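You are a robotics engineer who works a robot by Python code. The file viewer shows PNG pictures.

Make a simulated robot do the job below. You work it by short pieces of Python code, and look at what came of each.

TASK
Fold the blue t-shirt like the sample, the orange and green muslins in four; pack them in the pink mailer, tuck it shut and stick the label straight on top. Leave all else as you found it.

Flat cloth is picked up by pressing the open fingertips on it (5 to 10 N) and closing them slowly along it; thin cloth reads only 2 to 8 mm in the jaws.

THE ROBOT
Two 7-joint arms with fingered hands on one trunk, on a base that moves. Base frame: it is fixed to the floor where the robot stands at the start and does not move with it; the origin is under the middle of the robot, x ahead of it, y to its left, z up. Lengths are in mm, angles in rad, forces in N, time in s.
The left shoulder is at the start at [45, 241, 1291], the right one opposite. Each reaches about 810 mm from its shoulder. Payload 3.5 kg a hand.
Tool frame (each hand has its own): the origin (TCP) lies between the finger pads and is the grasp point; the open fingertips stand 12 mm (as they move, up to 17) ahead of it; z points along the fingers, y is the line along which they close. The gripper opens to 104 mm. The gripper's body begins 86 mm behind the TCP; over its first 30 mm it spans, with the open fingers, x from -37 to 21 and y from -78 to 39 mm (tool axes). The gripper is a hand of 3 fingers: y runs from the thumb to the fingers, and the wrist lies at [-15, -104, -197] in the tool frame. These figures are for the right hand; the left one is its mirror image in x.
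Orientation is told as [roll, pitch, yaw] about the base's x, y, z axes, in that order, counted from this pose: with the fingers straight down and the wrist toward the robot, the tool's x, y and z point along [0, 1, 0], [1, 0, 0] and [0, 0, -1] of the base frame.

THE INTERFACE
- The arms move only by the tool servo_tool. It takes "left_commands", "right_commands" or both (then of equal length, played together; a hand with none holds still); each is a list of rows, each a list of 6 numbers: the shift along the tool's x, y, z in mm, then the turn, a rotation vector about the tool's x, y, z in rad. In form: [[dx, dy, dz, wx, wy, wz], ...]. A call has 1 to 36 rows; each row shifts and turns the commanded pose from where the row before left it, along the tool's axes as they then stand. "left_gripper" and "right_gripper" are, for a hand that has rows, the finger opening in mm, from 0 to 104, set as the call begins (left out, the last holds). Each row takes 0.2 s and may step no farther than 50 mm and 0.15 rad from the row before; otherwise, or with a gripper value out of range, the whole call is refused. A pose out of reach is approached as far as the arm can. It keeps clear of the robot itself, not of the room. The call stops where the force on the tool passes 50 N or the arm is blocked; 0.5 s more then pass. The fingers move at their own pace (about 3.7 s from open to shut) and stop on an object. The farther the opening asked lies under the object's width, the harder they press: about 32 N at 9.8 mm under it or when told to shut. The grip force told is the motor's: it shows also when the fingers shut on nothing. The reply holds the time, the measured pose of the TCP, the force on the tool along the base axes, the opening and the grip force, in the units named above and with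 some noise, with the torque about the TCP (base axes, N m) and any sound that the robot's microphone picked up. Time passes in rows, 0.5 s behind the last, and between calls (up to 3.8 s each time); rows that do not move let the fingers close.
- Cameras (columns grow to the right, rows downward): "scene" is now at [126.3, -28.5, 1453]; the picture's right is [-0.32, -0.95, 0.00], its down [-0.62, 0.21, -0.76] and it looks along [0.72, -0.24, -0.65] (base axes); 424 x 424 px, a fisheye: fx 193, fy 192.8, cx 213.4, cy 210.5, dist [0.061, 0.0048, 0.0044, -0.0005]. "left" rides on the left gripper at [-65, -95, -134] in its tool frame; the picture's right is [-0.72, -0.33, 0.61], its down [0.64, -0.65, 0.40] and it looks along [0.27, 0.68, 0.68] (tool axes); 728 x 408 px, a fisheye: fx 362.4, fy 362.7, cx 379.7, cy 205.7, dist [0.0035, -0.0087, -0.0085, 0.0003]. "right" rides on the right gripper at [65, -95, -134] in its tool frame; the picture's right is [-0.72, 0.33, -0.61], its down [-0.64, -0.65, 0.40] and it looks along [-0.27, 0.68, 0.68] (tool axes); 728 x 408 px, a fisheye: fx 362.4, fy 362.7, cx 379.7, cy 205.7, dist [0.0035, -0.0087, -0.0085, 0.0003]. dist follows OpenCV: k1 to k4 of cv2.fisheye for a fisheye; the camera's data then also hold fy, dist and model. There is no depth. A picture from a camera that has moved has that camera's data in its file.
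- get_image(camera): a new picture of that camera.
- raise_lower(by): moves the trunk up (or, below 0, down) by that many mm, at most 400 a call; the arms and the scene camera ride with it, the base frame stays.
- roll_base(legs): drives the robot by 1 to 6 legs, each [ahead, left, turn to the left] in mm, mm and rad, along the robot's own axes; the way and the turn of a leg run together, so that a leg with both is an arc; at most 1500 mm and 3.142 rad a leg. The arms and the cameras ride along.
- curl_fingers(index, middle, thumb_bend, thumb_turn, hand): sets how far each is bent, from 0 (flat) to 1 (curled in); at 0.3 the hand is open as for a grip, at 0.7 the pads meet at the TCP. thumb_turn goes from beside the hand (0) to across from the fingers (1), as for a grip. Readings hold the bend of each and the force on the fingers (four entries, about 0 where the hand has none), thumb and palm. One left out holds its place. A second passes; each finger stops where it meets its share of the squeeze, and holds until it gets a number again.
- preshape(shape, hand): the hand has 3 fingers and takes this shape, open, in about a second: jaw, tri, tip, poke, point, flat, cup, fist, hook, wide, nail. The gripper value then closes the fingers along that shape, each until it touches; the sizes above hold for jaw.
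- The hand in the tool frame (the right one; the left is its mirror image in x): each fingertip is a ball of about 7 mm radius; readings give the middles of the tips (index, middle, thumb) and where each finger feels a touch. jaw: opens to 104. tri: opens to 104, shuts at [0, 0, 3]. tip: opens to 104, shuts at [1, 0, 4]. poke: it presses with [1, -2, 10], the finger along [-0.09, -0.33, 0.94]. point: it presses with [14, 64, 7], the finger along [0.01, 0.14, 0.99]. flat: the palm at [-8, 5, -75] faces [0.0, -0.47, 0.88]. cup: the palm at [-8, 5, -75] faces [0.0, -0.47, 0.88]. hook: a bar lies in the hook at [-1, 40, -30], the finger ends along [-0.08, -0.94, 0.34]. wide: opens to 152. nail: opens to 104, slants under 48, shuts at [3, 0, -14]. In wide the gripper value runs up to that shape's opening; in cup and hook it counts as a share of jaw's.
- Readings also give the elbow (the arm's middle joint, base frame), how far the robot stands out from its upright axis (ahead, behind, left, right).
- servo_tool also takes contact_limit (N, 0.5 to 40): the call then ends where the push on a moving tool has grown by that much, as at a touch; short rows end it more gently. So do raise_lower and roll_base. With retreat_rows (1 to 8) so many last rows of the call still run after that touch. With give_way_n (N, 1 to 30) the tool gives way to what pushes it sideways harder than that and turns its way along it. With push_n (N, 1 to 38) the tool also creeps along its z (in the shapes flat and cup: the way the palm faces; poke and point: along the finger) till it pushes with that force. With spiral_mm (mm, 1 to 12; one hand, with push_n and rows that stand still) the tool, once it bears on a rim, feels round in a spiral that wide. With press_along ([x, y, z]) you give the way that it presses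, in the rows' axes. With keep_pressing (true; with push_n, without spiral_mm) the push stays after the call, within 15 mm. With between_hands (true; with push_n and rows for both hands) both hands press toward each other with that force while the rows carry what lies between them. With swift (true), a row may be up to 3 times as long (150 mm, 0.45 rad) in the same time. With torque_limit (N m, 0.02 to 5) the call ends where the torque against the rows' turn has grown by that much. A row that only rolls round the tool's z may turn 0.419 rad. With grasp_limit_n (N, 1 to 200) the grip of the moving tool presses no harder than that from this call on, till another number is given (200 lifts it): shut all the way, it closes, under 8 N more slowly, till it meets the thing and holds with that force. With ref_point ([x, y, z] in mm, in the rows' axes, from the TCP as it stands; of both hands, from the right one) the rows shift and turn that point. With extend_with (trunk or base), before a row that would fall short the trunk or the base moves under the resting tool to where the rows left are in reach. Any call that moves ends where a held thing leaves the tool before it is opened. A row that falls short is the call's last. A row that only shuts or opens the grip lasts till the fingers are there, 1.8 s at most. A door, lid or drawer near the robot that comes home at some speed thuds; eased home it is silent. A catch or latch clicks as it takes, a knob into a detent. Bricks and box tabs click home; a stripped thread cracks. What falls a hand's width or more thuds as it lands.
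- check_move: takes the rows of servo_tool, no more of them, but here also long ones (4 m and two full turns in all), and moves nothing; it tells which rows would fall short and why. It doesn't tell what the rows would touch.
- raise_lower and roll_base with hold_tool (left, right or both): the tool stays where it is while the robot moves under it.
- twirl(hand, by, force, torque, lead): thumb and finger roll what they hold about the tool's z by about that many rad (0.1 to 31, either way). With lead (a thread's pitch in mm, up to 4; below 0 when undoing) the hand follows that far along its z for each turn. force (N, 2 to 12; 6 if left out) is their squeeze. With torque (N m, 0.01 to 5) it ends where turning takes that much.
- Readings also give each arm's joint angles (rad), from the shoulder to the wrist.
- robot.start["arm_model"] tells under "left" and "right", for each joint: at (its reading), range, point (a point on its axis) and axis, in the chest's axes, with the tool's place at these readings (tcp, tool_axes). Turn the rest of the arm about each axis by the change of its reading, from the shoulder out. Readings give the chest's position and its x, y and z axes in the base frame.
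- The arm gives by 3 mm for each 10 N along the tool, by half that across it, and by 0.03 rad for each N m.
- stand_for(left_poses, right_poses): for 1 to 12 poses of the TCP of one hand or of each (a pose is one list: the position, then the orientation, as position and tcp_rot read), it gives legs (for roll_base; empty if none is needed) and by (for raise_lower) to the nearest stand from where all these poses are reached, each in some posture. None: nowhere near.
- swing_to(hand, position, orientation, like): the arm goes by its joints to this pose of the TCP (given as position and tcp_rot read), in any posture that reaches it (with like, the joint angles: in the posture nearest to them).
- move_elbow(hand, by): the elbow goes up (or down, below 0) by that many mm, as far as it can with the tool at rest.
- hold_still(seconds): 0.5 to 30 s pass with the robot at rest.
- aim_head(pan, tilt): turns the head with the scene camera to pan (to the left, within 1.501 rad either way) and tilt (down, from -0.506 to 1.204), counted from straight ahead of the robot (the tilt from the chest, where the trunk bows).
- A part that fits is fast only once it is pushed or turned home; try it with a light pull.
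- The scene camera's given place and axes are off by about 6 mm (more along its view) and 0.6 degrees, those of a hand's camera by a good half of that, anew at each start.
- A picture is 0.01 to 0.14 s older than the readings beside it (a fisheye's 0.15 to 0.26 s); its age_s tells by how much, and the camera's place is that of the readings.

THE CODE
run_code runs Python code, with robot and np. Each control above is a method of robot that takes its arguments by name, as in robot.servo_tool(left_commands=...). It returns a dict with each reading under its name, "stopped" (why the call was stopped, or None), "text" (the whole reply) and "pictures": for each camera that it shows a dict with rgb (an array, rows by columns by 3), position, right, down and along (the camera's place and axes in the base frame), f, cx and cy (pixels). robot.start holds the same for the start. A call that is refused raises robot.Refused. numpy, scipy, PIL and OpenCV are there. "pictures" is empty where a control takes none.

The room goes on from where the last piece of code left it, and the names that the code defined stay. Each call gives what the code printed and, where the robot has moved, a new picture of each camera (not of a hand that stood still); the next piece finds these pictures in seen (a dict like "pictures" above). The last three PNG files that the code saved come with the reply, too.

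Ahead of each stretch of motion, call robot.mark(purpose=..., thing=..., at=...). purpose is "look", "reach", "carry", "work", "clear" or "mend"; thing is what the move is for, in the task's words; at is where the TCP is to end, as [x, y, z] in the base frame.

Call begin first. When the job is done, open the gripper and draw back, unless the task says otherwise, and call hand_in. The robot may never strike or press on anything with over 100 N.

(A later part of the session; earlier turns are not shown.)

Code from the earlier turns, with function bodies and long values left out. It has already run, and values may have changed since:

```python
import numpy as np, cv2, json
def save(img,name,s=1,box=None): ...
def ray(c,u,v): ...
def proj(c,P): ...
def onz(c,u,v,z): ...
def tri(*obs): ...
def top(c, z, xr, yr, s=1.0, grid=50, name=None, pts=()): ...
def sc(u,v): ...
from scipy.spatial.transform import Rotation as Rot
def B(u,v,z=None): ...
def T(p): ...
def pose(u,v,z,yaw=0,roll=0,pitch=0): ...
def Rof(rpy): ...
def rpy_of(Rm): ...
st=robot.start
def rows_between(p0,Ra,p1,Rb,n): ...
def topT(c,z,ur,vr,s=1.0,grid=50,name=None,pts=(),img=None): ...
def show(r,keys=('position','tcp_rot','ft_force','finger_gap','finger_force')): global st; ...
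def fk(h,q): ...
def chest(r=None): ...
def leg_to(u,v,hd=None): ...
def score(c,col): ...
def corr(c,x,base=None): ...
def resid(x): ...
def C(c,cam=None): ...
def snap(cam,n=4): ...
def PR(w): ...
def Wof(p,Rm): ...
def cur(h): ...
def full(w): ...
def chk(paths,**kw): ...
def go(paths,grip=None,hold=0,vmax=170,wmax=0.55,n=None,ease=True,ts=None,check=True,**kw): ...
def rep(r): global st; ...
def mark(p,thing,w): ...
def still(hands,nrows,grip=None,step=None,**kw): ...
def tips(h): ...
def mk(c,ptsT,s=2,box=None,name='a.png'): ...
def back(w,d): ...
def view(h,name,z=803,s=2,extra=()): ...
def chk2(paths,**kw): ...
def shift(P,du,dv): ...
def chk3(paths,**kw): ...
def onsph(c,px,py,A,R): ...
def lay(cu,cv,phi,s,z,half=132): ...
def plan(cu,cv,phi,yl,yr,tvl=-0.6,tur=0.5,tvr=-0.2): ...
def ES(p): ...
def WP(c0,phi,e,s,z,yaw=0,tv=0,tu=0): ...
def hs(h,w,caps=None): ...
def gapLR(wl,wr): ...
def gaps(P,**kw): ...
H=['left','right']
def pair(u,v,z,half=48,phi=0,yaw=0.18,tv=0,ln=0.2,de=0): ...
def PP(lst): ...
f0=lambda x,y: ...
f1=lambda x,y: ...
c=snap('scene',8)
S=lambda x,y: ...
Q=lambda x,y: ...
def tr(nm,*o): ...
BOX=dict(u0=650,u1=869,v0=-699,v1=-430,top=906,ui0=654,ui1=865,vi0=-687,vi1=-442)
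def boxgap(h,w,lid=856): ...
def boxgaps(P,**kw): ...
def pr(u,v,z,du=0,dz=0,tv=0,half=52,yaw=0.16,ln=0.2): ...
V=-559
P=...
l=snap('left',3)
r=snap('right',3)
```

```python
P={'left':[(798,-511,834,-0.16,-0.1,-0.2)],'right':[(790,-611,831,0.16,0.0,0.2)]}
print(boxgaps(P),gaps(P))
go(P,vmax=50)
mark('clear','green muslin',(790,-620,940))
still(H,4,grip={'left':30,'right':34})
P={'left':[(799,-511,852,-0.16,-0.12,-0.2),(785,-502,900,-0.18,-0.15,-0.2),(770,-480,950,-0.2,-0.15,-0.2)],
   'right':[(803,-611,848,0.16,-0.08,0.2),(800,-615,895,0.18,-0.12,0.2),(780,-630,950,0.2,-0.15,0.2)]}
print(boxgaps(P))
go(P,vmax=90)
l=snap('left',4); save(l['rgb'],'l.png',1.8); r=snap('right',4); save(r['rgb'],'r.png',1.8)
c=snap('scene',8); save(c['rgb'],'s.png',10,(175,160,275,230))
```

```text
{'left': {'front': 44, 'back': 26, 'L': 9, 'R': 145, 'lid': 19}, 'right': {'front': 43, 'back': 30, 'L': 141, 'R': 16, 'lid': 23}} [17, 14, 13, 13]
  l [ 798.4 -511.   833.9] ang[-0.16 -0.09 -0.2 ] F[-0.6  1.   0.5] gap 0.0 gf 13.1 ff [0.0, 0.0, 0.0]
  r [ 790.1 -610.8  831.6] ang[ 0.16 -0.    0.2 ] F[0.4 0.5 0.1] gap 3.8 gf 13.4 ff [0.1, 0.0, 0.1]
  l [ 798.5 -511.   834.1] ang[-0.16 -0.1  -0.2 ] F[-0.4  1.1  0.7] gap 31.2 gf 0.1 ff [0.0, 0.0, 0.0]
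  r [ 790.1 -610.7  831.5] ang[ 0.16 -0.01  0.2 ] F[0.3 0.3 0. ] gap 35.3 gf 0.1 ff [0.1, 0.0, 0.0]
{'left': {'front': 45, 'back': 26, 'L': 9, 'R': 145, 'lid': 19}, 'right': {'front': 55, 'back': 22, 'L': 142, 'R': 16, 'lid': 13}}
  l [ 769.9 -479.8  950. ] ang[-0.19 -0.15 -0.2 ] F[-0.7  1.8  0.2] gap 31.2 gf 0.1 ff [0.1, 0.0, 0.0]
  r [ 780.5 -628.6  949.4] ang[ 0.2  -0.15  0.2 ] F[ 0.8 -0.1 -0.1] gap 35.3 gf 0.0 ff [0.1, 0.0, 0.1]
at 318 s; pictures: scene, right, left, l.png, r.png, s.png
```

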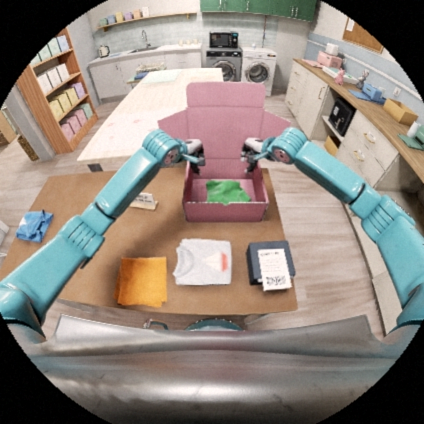

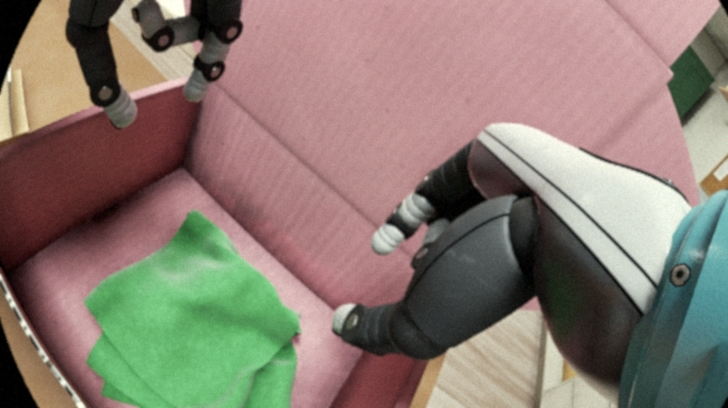

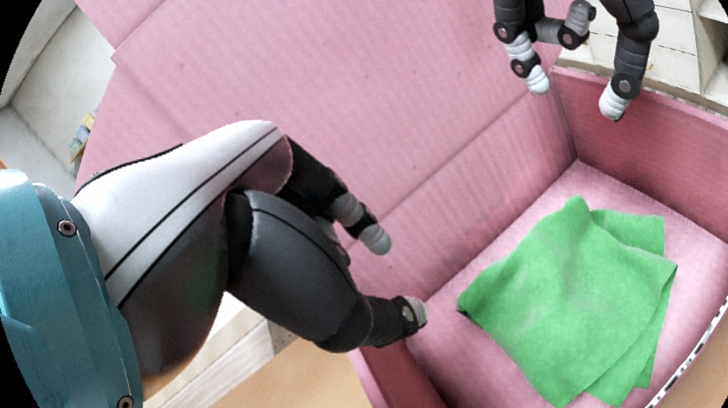

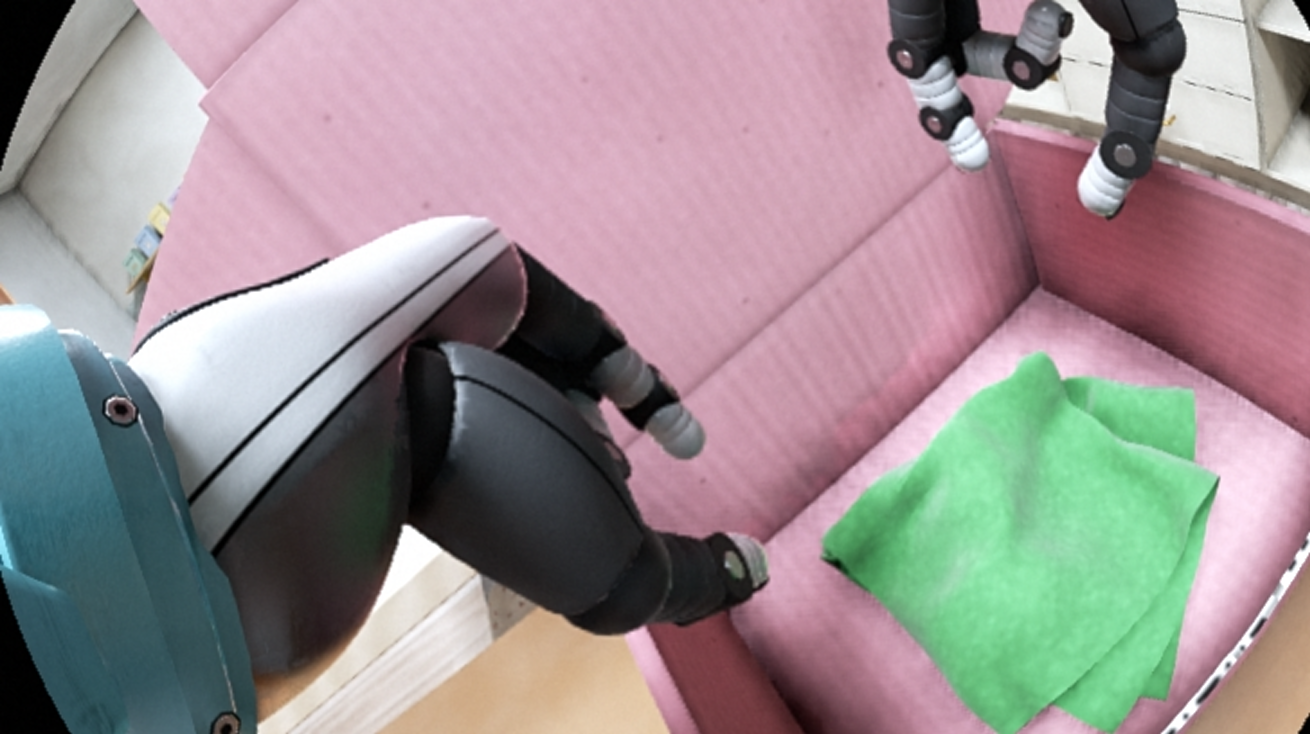

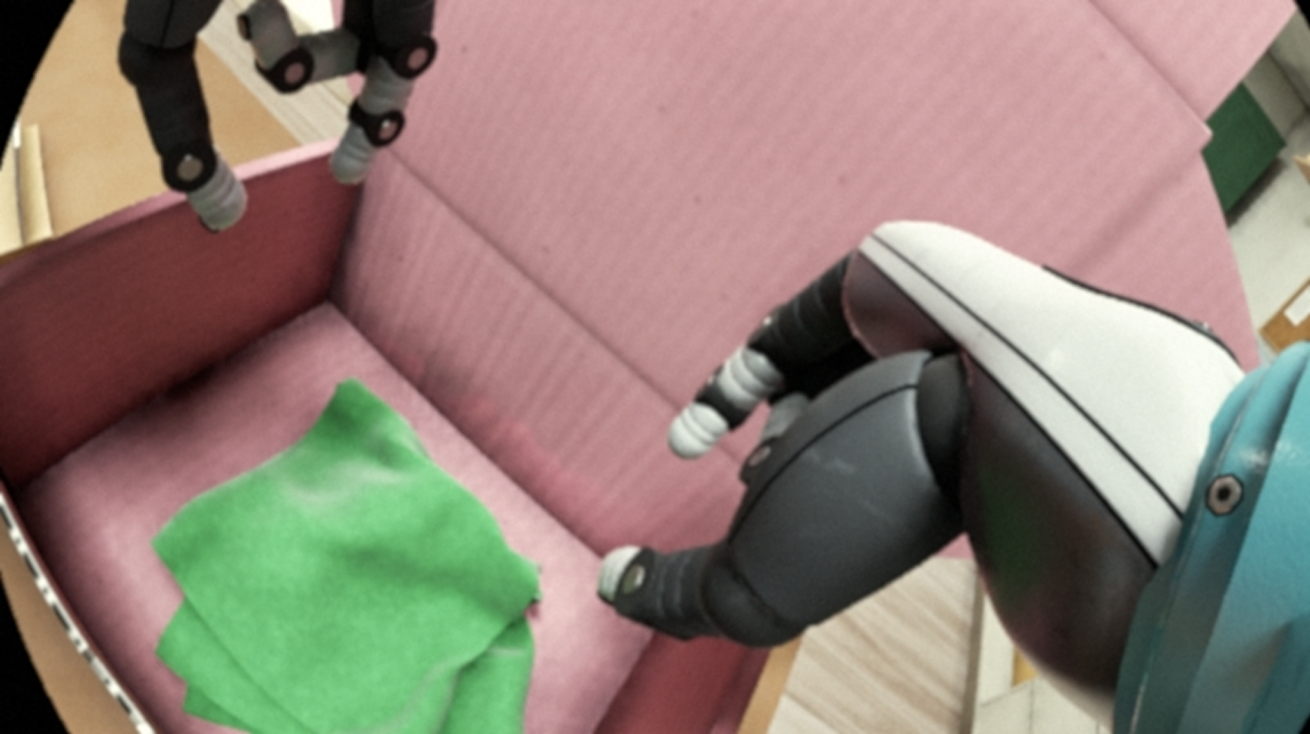

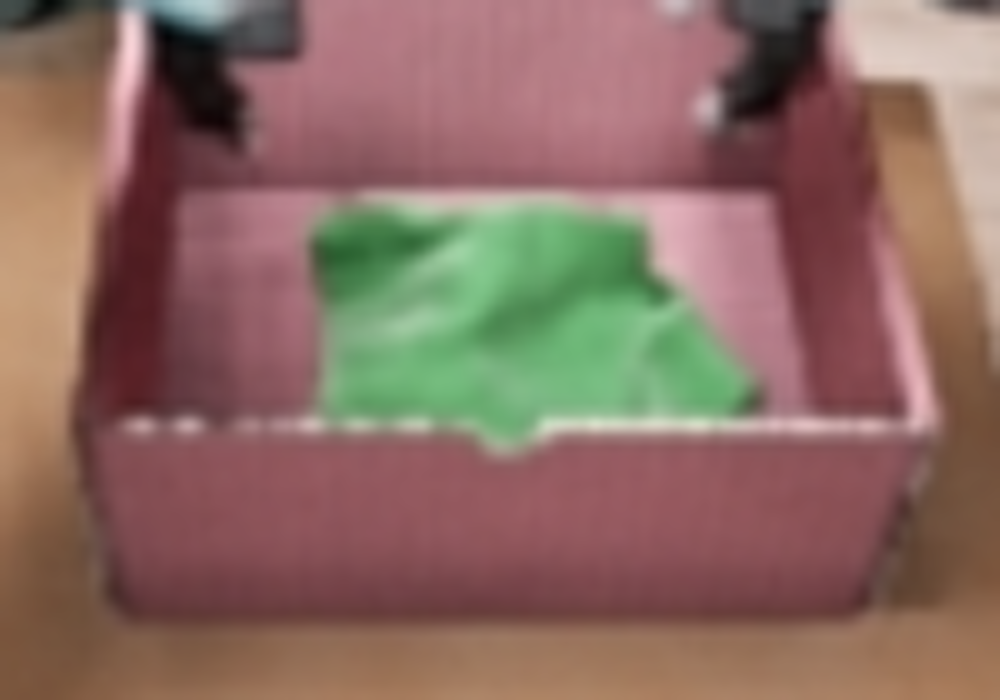

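```python
topT(l,808,(630,880),(-710,-420),3,grid=20,name='tl.png')
topT(r,808,(630,880),(-710,-420),3,grid=20,name='tr.png')
tr('far-left',(l,*Q(824,548)),(r,*Q(340,385)))
tr('knob',(l,*Q(1040,353)),(r,*Q(540,590)))
tr('L2',(l,*Q(1112,733)),(r,*Q(156,653)))
tr('L3',(l,*Q(1168,698)),(r,*Q(183,708)))
tr('floor far-right',(l,*Q(1039,286)),(c,175+77.2-.5,160+19-.5))
tr('floor far-left',(r,*Q(329,302)),(c,175+17.8-.5,160+19-.5))
print(T(onz(l,*Q(1039,286),803.5)),T(onz(r,*Q(329,302),803.5)))
```

```text
far-left [ 812.5 -495.3  829.1] [1.8 1.8]
knob [ 798.8 -624.7  842.7] [1.7 1.7]
L2 [ 670.1 -531.   803.3] [0.5 0.5]
L3 [ 663.  -554.6  806.6] [0. 0.]
floor far-right [ 860.1 -685.5  804.5] [0.5 0.5]
floor far-left [ 857.7 -437.2  805.9] [0.5 0.5]
[ 860.3593 -685.7479  803.5   ] [ 858.9117 -436.1011  803.5   ]
at 318 s; pictures: tl.png, tr.png
```

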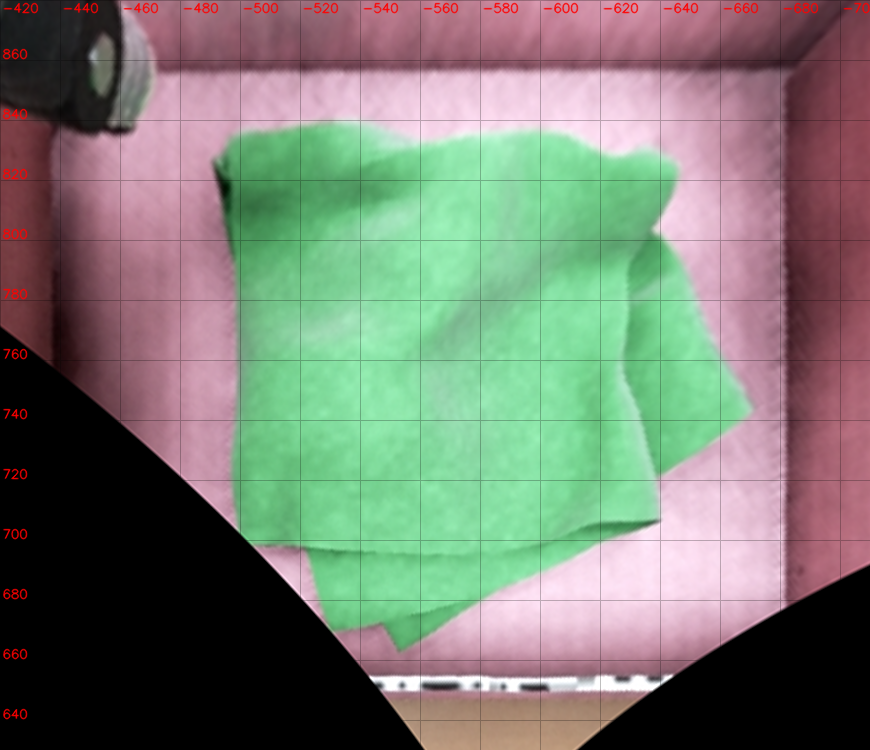

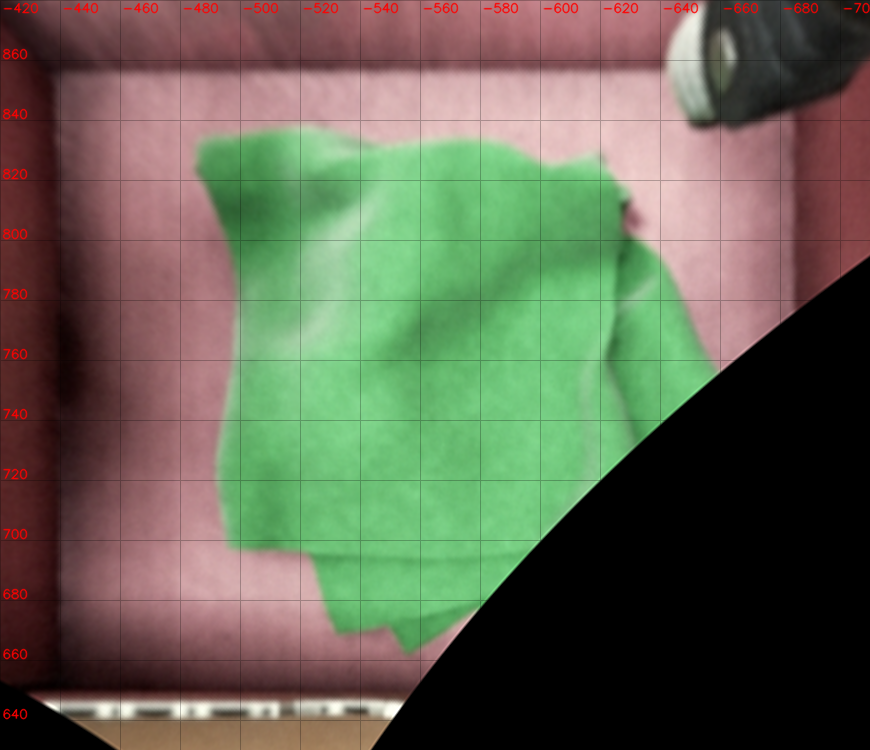

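```python
BOX.update(ui1=860,u1=864,vi0=-686,vi1=-438,v0=-698,v1=-427)
def at_tip(p,ang,tip):
    w=full((0,0,0)+tuple(ang)); _,Rm=PR(w)
    q=T(np.array(B(*p))-Rm@np.array(tip,float)); return tuple(np.r_[q,ang])
print(st['right_fingertips'],st['left_fingertips'])
tipR=st['right_fingertips'][0]
ang=(1.5,0.24,-0.16)
a0=at_tip((709,-504,813),ang,tipR); a1=at_tip((674,-517,813),ang,tipR)
print(np.round(a0,2),np.round(a1,2))
P={'right':[(745,-590,935,0.8,0.05,0.05),back(a0,55),back(a0,8),a0,a1],'left':[(735,-420,985,-0.6,-0.1,-0.15),(715,-385,1000,-0.9,-0.05,-0.15),(710,-375,1000,-1.0,0,-0.15),(710,-375,1000,-1.0,0,-0.15),(710,-375,1000,-1.0,0,-0.15)]}
print(gaps(P),boxgaps(P),chk3(P))
```

```text
[[-0.2, 24.2, 5.1], [-9.5, -3.6, -47.1], [0.0, -24.9, 3.2]] [[-0.7, 22.2, 4.1], [9.3, -4.1, -46.9], [0.0, -24.0, 3.6]]
[ 709.25 -527.    822.08    1.5     0.24   -0.16] [ 674.25 -540.    822.08    1.5     0.24   -0.16]
[70, 77, 93, 114, 122, 121, 118, 114, 107, 96, 84, 72, 66, 65, 68, 85, 108, 112, 117] {'right': {'front': 5, 'back': 72, 'L': 29, 'R': 57, 'lid': 20}, 'left': {'front': 82, 'back': 81, 'L': 44, 'R': 197, 'lid': 48}} ['right rows 12, 13, 14 at [730.7, -531.3, 903.2, 1.4, 0.2, -0.1] the arm is stretched 8.0 mm and 0.052 rad']
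at 318 s; pictures: scene
```

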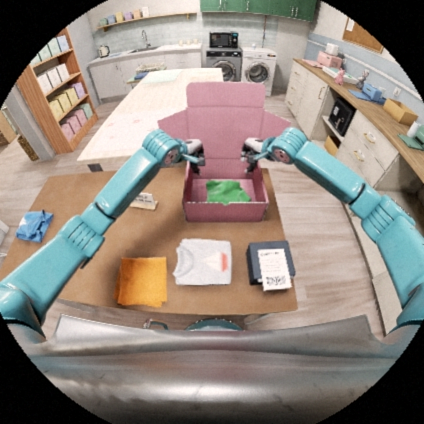

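```python
for y0,tv0,y1,tv1 in [(1.25,0.1,1.5,0.24),(1.35,0.08,1.5,0.22),(1.2,0.1,1.35,0.28)]:
    def ang_(y,tv): 
        # lean by tv about the closing axis, dip the index by 0.16 about the other axis
        Rm=Rot.from_euler('z',y)*Rot.from_euler('x',tv)*Rot.from_euler('y',0.16); a=Rm.as_euler('zxy'); return (a[0],a[2],a[1])
    a0=at_tip((709,-504,813),ang_(y0,tv0),tipR); a1=at_tip((674,-517,813),ang_(y1,tv1),tipR)
    P={'right':[(745,-590,935,0.7,0.0,0.05),back(a0,55),back(a0,8),a0,a1]}
    print(np.round(a0,2),np.round(a1,2),boxgaps(P),chk3(P))
```

```text
[ 702.38 -526.12  821.87    1.25    0.15   -0.12] [ 674.28 -540.16  821.68    1.5     0.25   -0.14] {'right': {'front': 5, 'back': 72, 'L': 32, 'R': 57, 'lid': 38}} ok
[ 704.44 -526.63  821.88    1.35    0.11   -0.14] [ 674.11 -540.14  821.72    1.5     0.23   -0.14] {'right': {'front': 4, 'back': 72, 'L': 31, 'R': 57, 'lid': 38}} ok
[ 701.28 -525.76  821.87    1.2     0.15   -0.11] [ 671.16 -540.01  821.6     1.36    0.31   -0.1 ] {'right': {'front': 0, 'back': 72, 'L': 34, 'R': 57, 'lid': 38}} ok
at 318 s; pictures: scene
```

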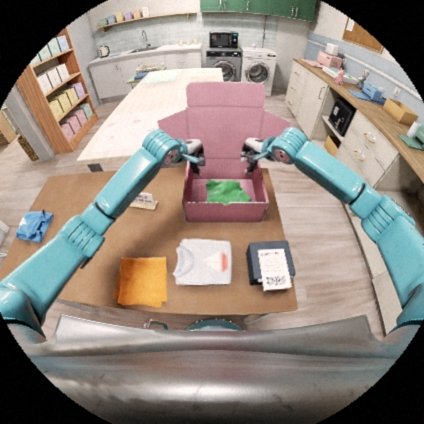

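```python
a0=at_tip((709,-504,813),ang_(1.25,0.1),tipR); a1=at_tip((676,-517,813),ang_(1.5,0.24),tipR)
P={'right':[(745,-590,935,0.7,0.0,0.05),back(a0,55),back(a0,8)],'left':[(735,-420,985,-0.6,-0.1,-0.15),(715,-385,1000,-0.9,-0.05,-0.15),(710,-375,1000,-1.0,0,-0.15)]}
mark('mend','green muslin',a0[:3])
go(P,vmax=130,wmax=0.7)
still(['right'],4,step={'right':[[0,0,4,0,0,0],[0,0,2,0,0,0]]},push_n=4)
print(tips('right'))
r=snap('right',3); save(r['rgb'],'r.png',1.8); l=snap('left',3); save(l['rgb'],'l.png',1.8)
```

```text
l [ 709.6 -375.1 1000.5] ang[-1.   -0.   -0.15] F[-0.5  0.6  1.1] gap 31.2 gf 0.2 ff [0.0, 0.0, 0.1]
  r [ 702.7 -525.7  829.2] ang[ 1.25  0.15 -0.12] F[-0.1  0.8  0.3] gap 35.3 gf 0.0 ff [0.1, 0.1, 0.0]
  l [ 709.5 -375.  1000.5] ang[-1.   -0.   -0.15] F[-0.3  0.8  1.1] gap 31.2 gf 0.1 ff [0.1, 0.0, 0.0]
  r [ 701.1 -526.3  820.4] ang[ 1.25  0.14 -0.12] F[0.2 0.8 2.8] gap 35.3 gf 0.0 ff [0.0, 0.0, 0.0]
[[ 707.7 -504.1  811.5]
 [ 715.7 -526.9  866.3]
 [ 693.3 -550.1  821.2]]
at 322 s; pictures: scene, right, left, r.png, l.png
```

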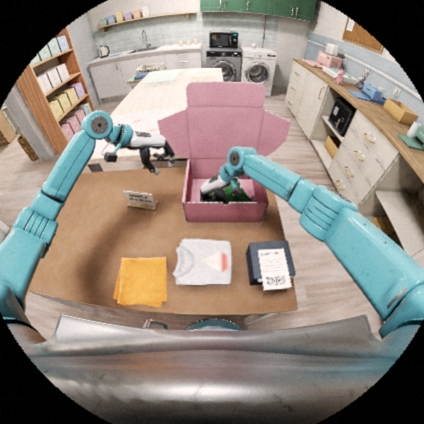

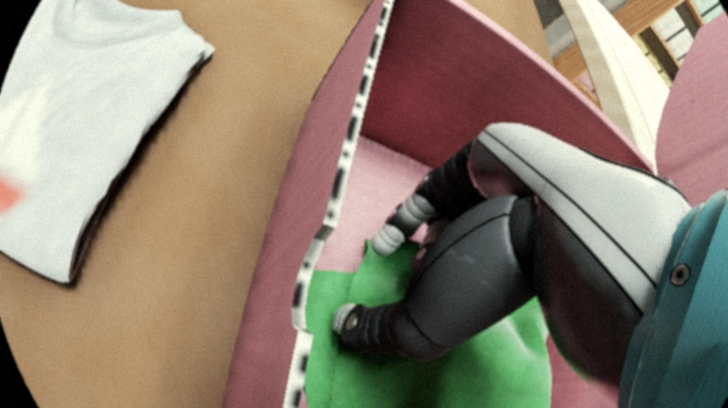

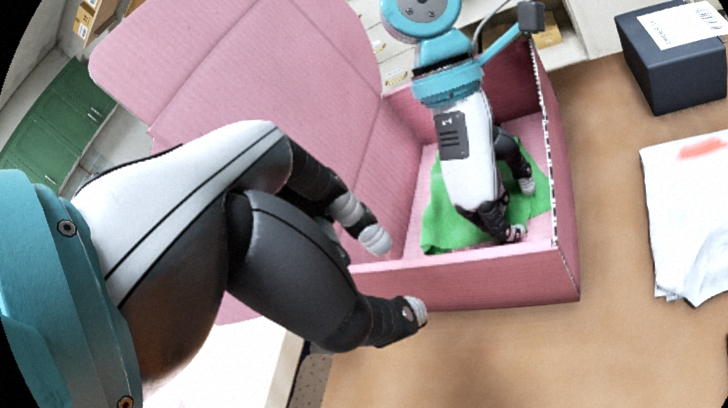

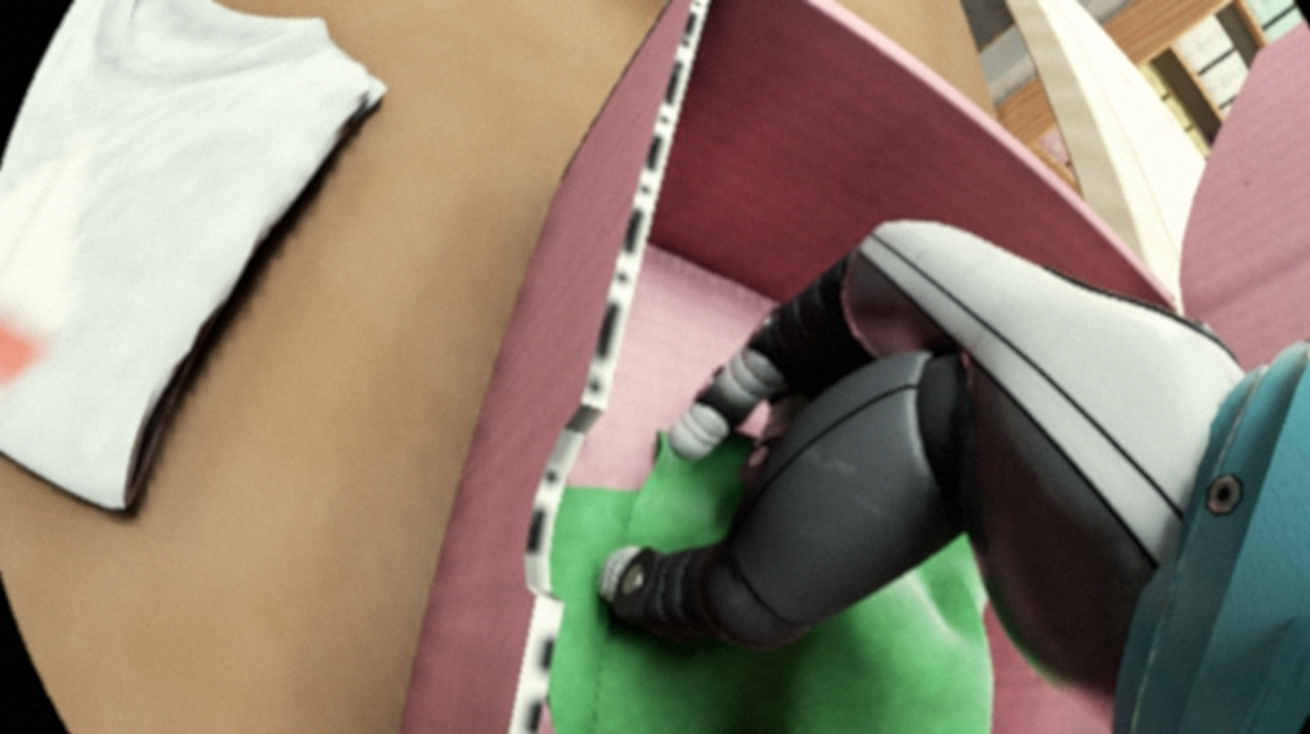

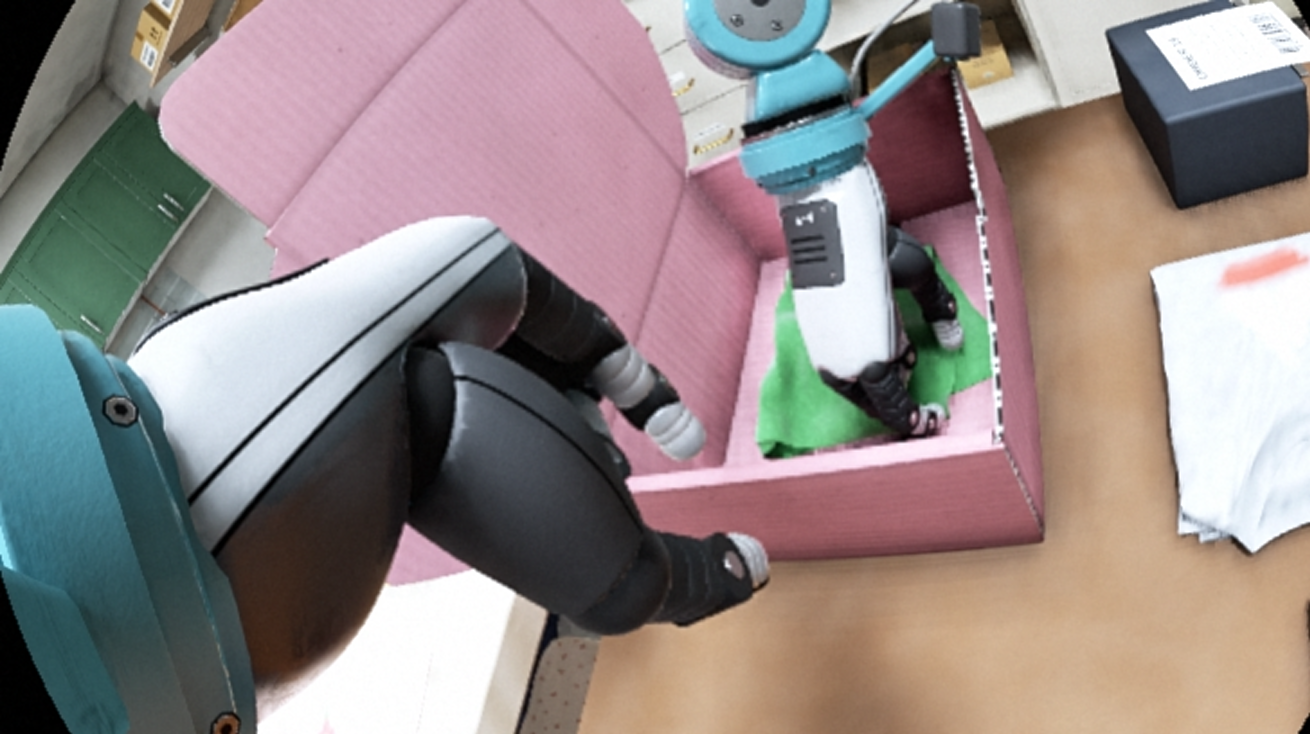

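```python
a1=at_tip((676,-517,811.5),ang_(1.5,0.24),tipR)
mark('mend','green muslin',a1[:3])
go({'right':[a1]},vmax=35,wmax=0.3,push_n=3.5)
r=snap('right',2); save(r['rgb'],'r0.png',1.6); print(tips('right'))
P={'right':[back(a1,30),(715,-585,935,1.1,0.1,0),(740,-680,1000,0.7,0,0.1)]}
print(boxgaps(P),chk3(P))
mark('clear','green muslin',(740,-680,1000))
go(P,vmax=130,wmax=0.7)
l=snap('left',4); r=snap('right',4); save(r['rgb'],'r.png',1.8)
topT(r,808,(630,880),(-710,-420),3,grid=20,name='tr.png')
```

```text
l [ 709.8 -375.6 1000.6] ang[-1.   -0.   -0.15] F[-0.   0.2  0.4] gap 31.2 gf 0.0 ff [0.1, 0.0, 0.1]
  r [ 675.2 -541.4  821.4] ang[ 1.5   0.25 -0.14] F[ 0.1  1.4 -0.4] gap 35.7 gf 0.1 ff [0.0, 0.1, 0.0]
[[ 674.9 -518.3  812.7]
 [ 695.9 -539.   864.9]
 [ 673.6 -566.5  822.2]]
{'right': {'front': 6, 'back': 116, 'L': 47, 'R': 70, 'lid': 56}} ok
  l [ 709.6 -375.1 1000.4] ang[-1.   -0.   -0.15] F[-0.9  0.8  0. ] gap 31.2 gf 0.2 ff [0.0, 0.1, 0.0]
  r [ 742.1 -679.  1000.5] ang[0.7 0.  0.1] F[0.1 0.4 0. ] gap 35.7 gf 0.1 ff [0.0, 0.0, 0.0]
at 329 s; pictures: scene, right, r0.png, r.png, tr.png
```

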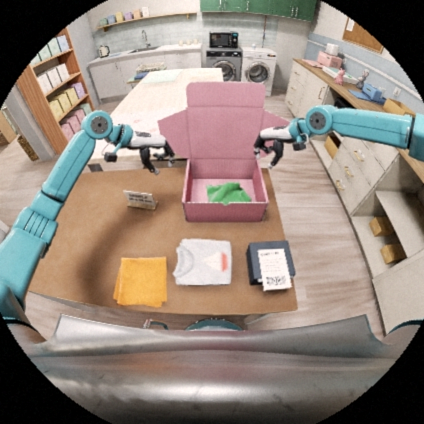

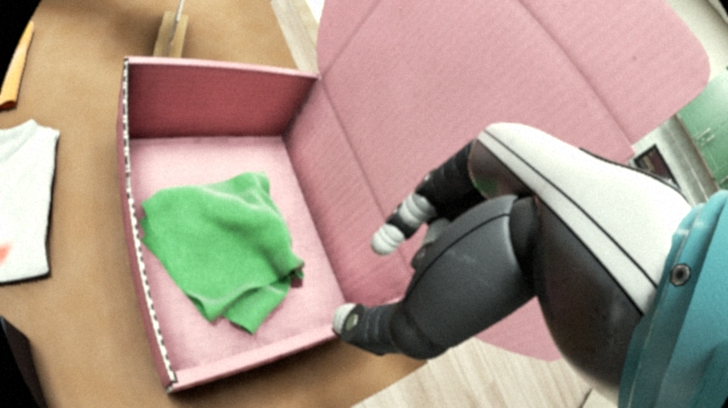

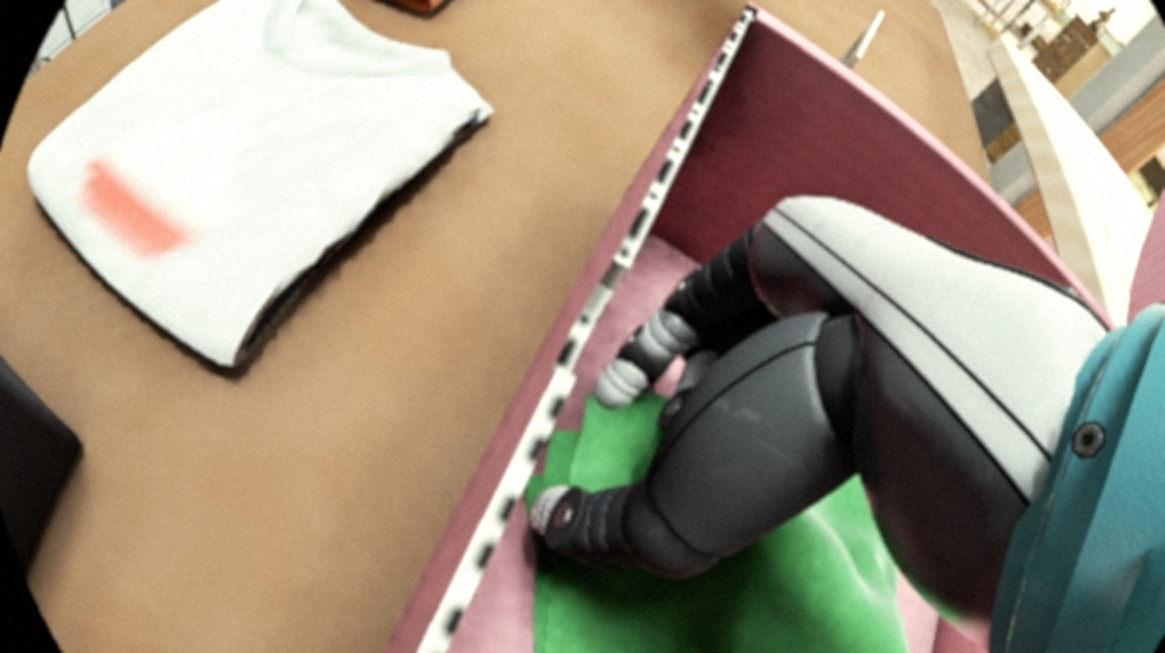

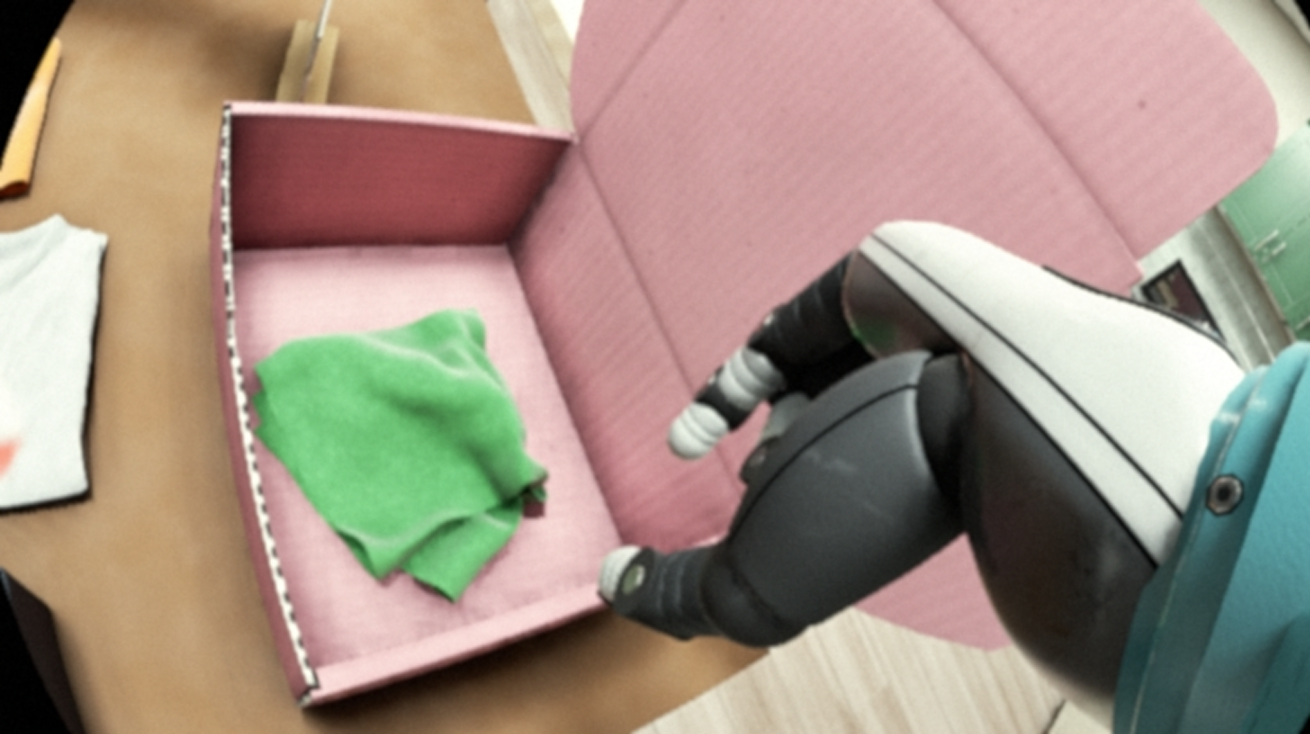

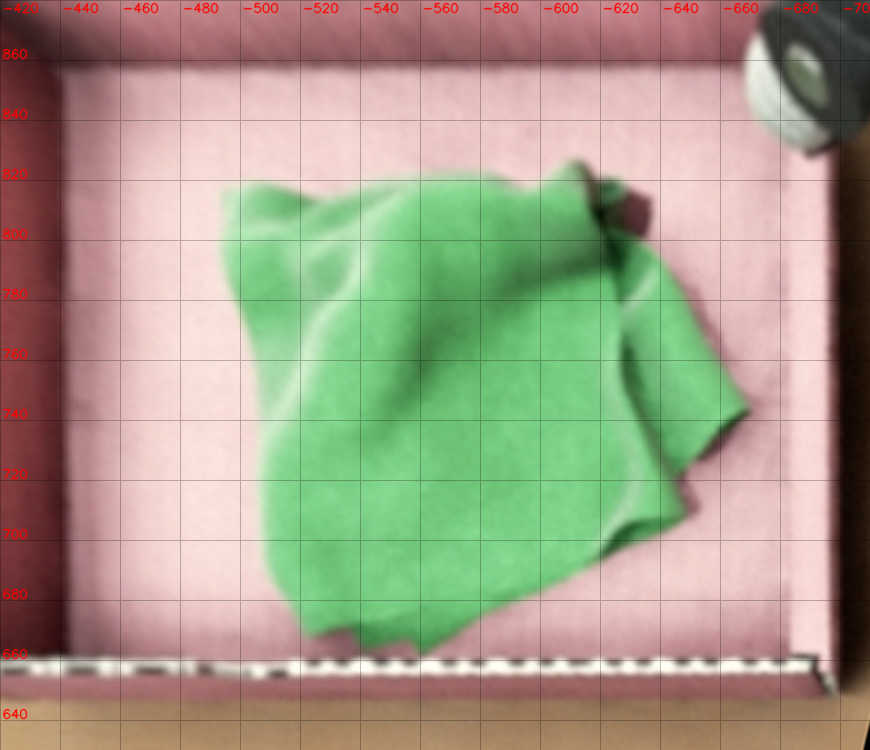

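```python
th=(0,-11,3.5)
b0=at_tip((765,-612,825),(0.15,-0.25,0.0),th); b1=at_tip((800,-615,823),(0.15,-0.38,0.0),th); b2=at_tip((824,-617,820),(0.15,-0.48,0.0),th)
P={'right':[(765,-635,925,0.3,-0.15,0.03),back(b0,25),b0,b1,b2]}
print(boxgaps(P),chk3(P))
mark('mend','green muslin',b2[:3])
go(P,grip={'right':8},ts=[0.8,0.7,0.4,0.8,0.7])
r=snap('right',2); save(r['rgb'],'r0.png',1.6)
P={'right':[back(b2,30),(770,-625,945,0.25,-0.2,0.1)]}
print(boxgaps(P))
mark('clear','green muslin',(770,-625,945))
go(P,vmax=130)
r=snap('right',4); save(r['rgb'],'r.png',1.8); l=snap('left',4); save(l['rgb'],'l.png',4,(380,100,600,290))
```

```text
{'right': {'front': -12, 'back': 5, 'L': 102, 'R': 9, 'lid': 12}} ok
  l [ 709.7 -375.  1000.5] ang[-1.   -0.   -0.15] F[-0.3  1.1  1.2] gap 31.2 gf 0.1 ff [0.0, 0.1, 0.1]
  r [ 832.3 -614.9  827.8] ang[ 0.15 -0.48  0.  ] F[ 0.7 -0.5  0. ] gap 8.4 gf 0.0 ff [0.0, 0.0, 0.0]
{'right': {'front': -11, 'back': 5, 'L': 103, 'R': 9, 'lid': 12}}
  l [ 709.6 -375.1 1000.4] ang[-1.   -0.   -0.15] F[-0.7  0.7  0.2] gap 31.2 gf 0.0 ff [0.0, 0.0, 0.0]
  r [ 770.1 -625.1  944.6] ang[ 0.25 -0.2   0.1 ] F[ 0.9 -0.1 -0.3] gap 8.4 gf 0.1 ff [0.1, 0.0, 0.1]
at 335 s; pictures: scene, right, r0.png, r.png, l.png
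```

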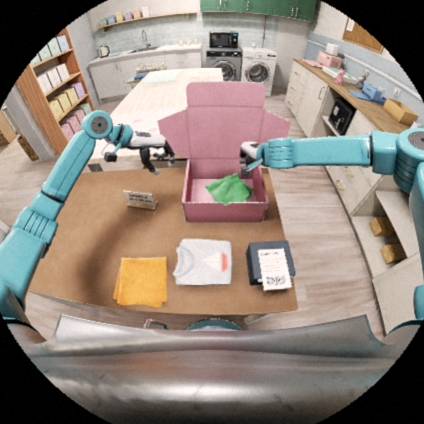

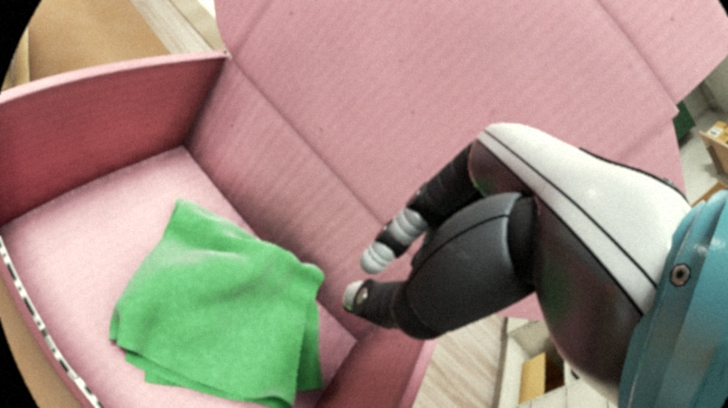

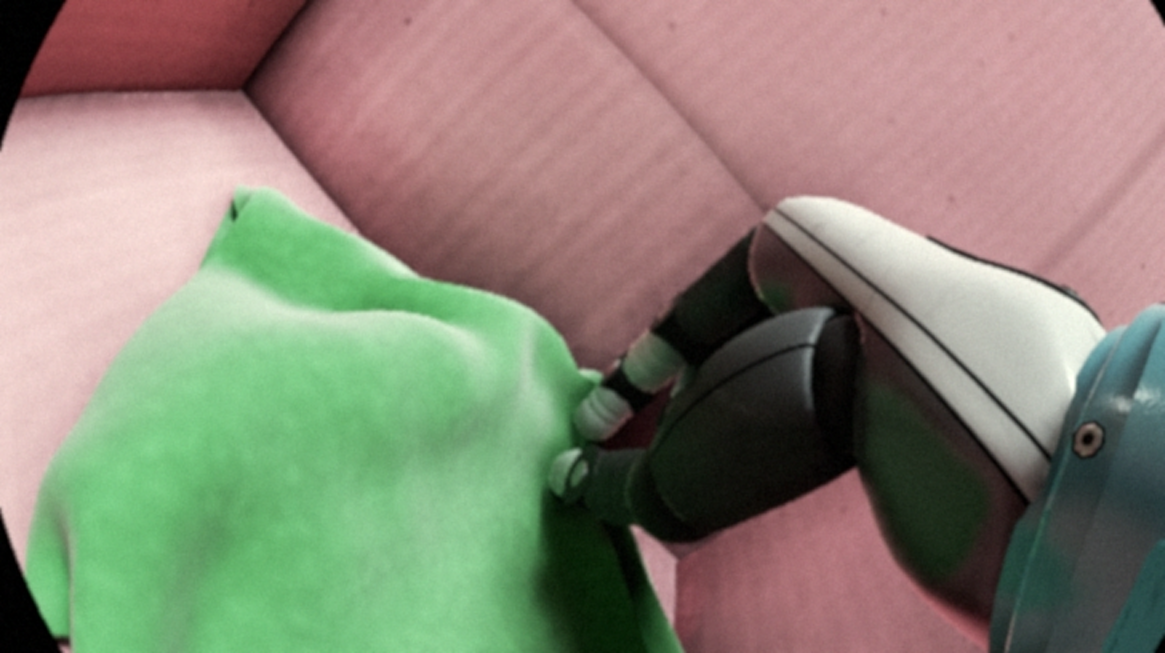

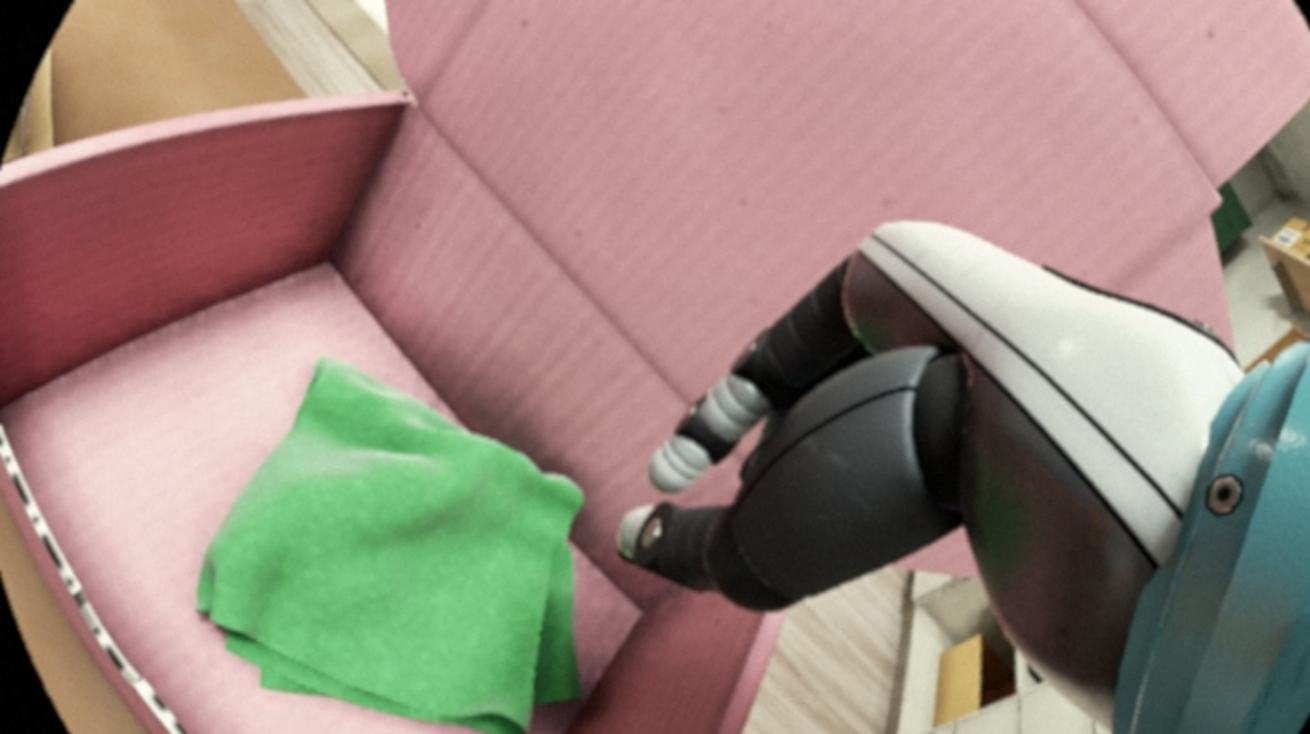

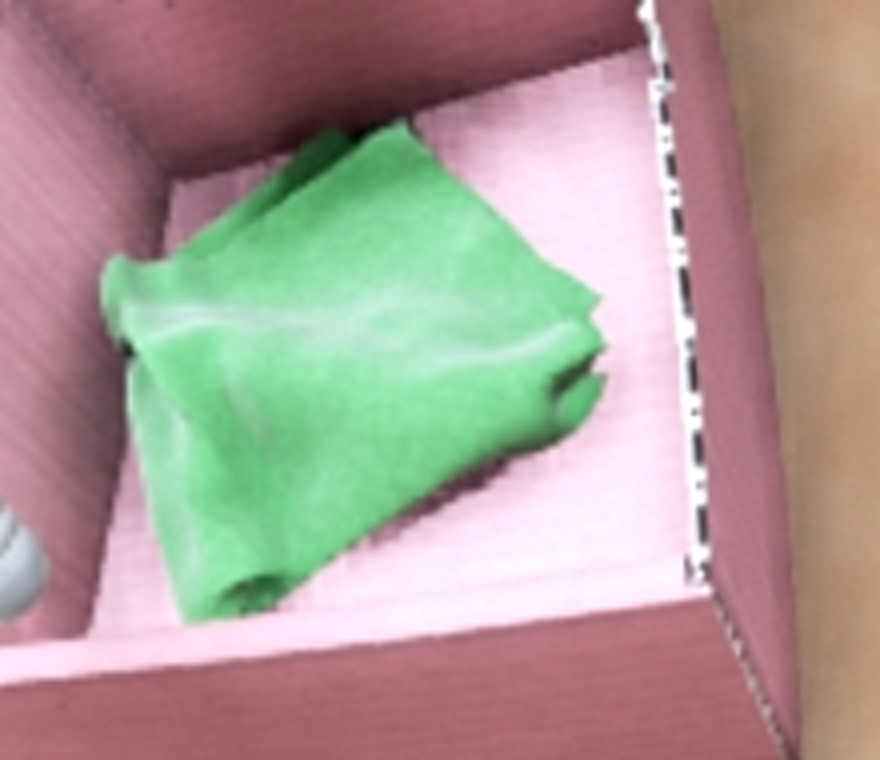

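```python
c=snap('scene',8)
topT(r,808,(630,880),(-710,-420),3,grid=20,name='tr.png')
topT(l,808,(630,880),(-710,-420),3,grid=20,name='tl.png')
L4=lambda x,y:(380+x/4-.5,100+y/4-.5)
tr('knob',(l,*L4(115,262)),(r,*Q(580,490)))
tr('c end',(l,*L4(405,122)),(r,*Q(525,733)))
tr('d end',(l,*L4(335,130)),(r,*Q(580,697)))
tr('L3',(l,*L4(600,300)),(r,*Q(261,687)))
tr('L1',(l,*L4(606,373)),(r,*Q(197,610)))
tr('farleft',(l,*L4(200,615)),(r,*Q(322,358)))
print(T(onz(r,*Q(329,262),803.5)),T(onz(r,*Q(642,612),803.5)))
```

```text
knob [ 851.  -614.9  838.7] [0.6 0.6]
c end [ 756.6 -670.1  811.7] [3. 3.]
d end [ 788.4 -681.3  808.5] [0.8 0.8]
L3 [ 693.4 -584.2  800.3] [4.1 4.1]
L1 [ 690.1 -549.3  811.1] [3.6 3.6]
farleft [ 807.1 -488.6  816.1] [4.1 4.1]
[ 852.8631 -432.874   803.5   ] [ 854.8723 -684.5868  803.5   ]
at 335 s; pictures: tr.png, tl.png
```

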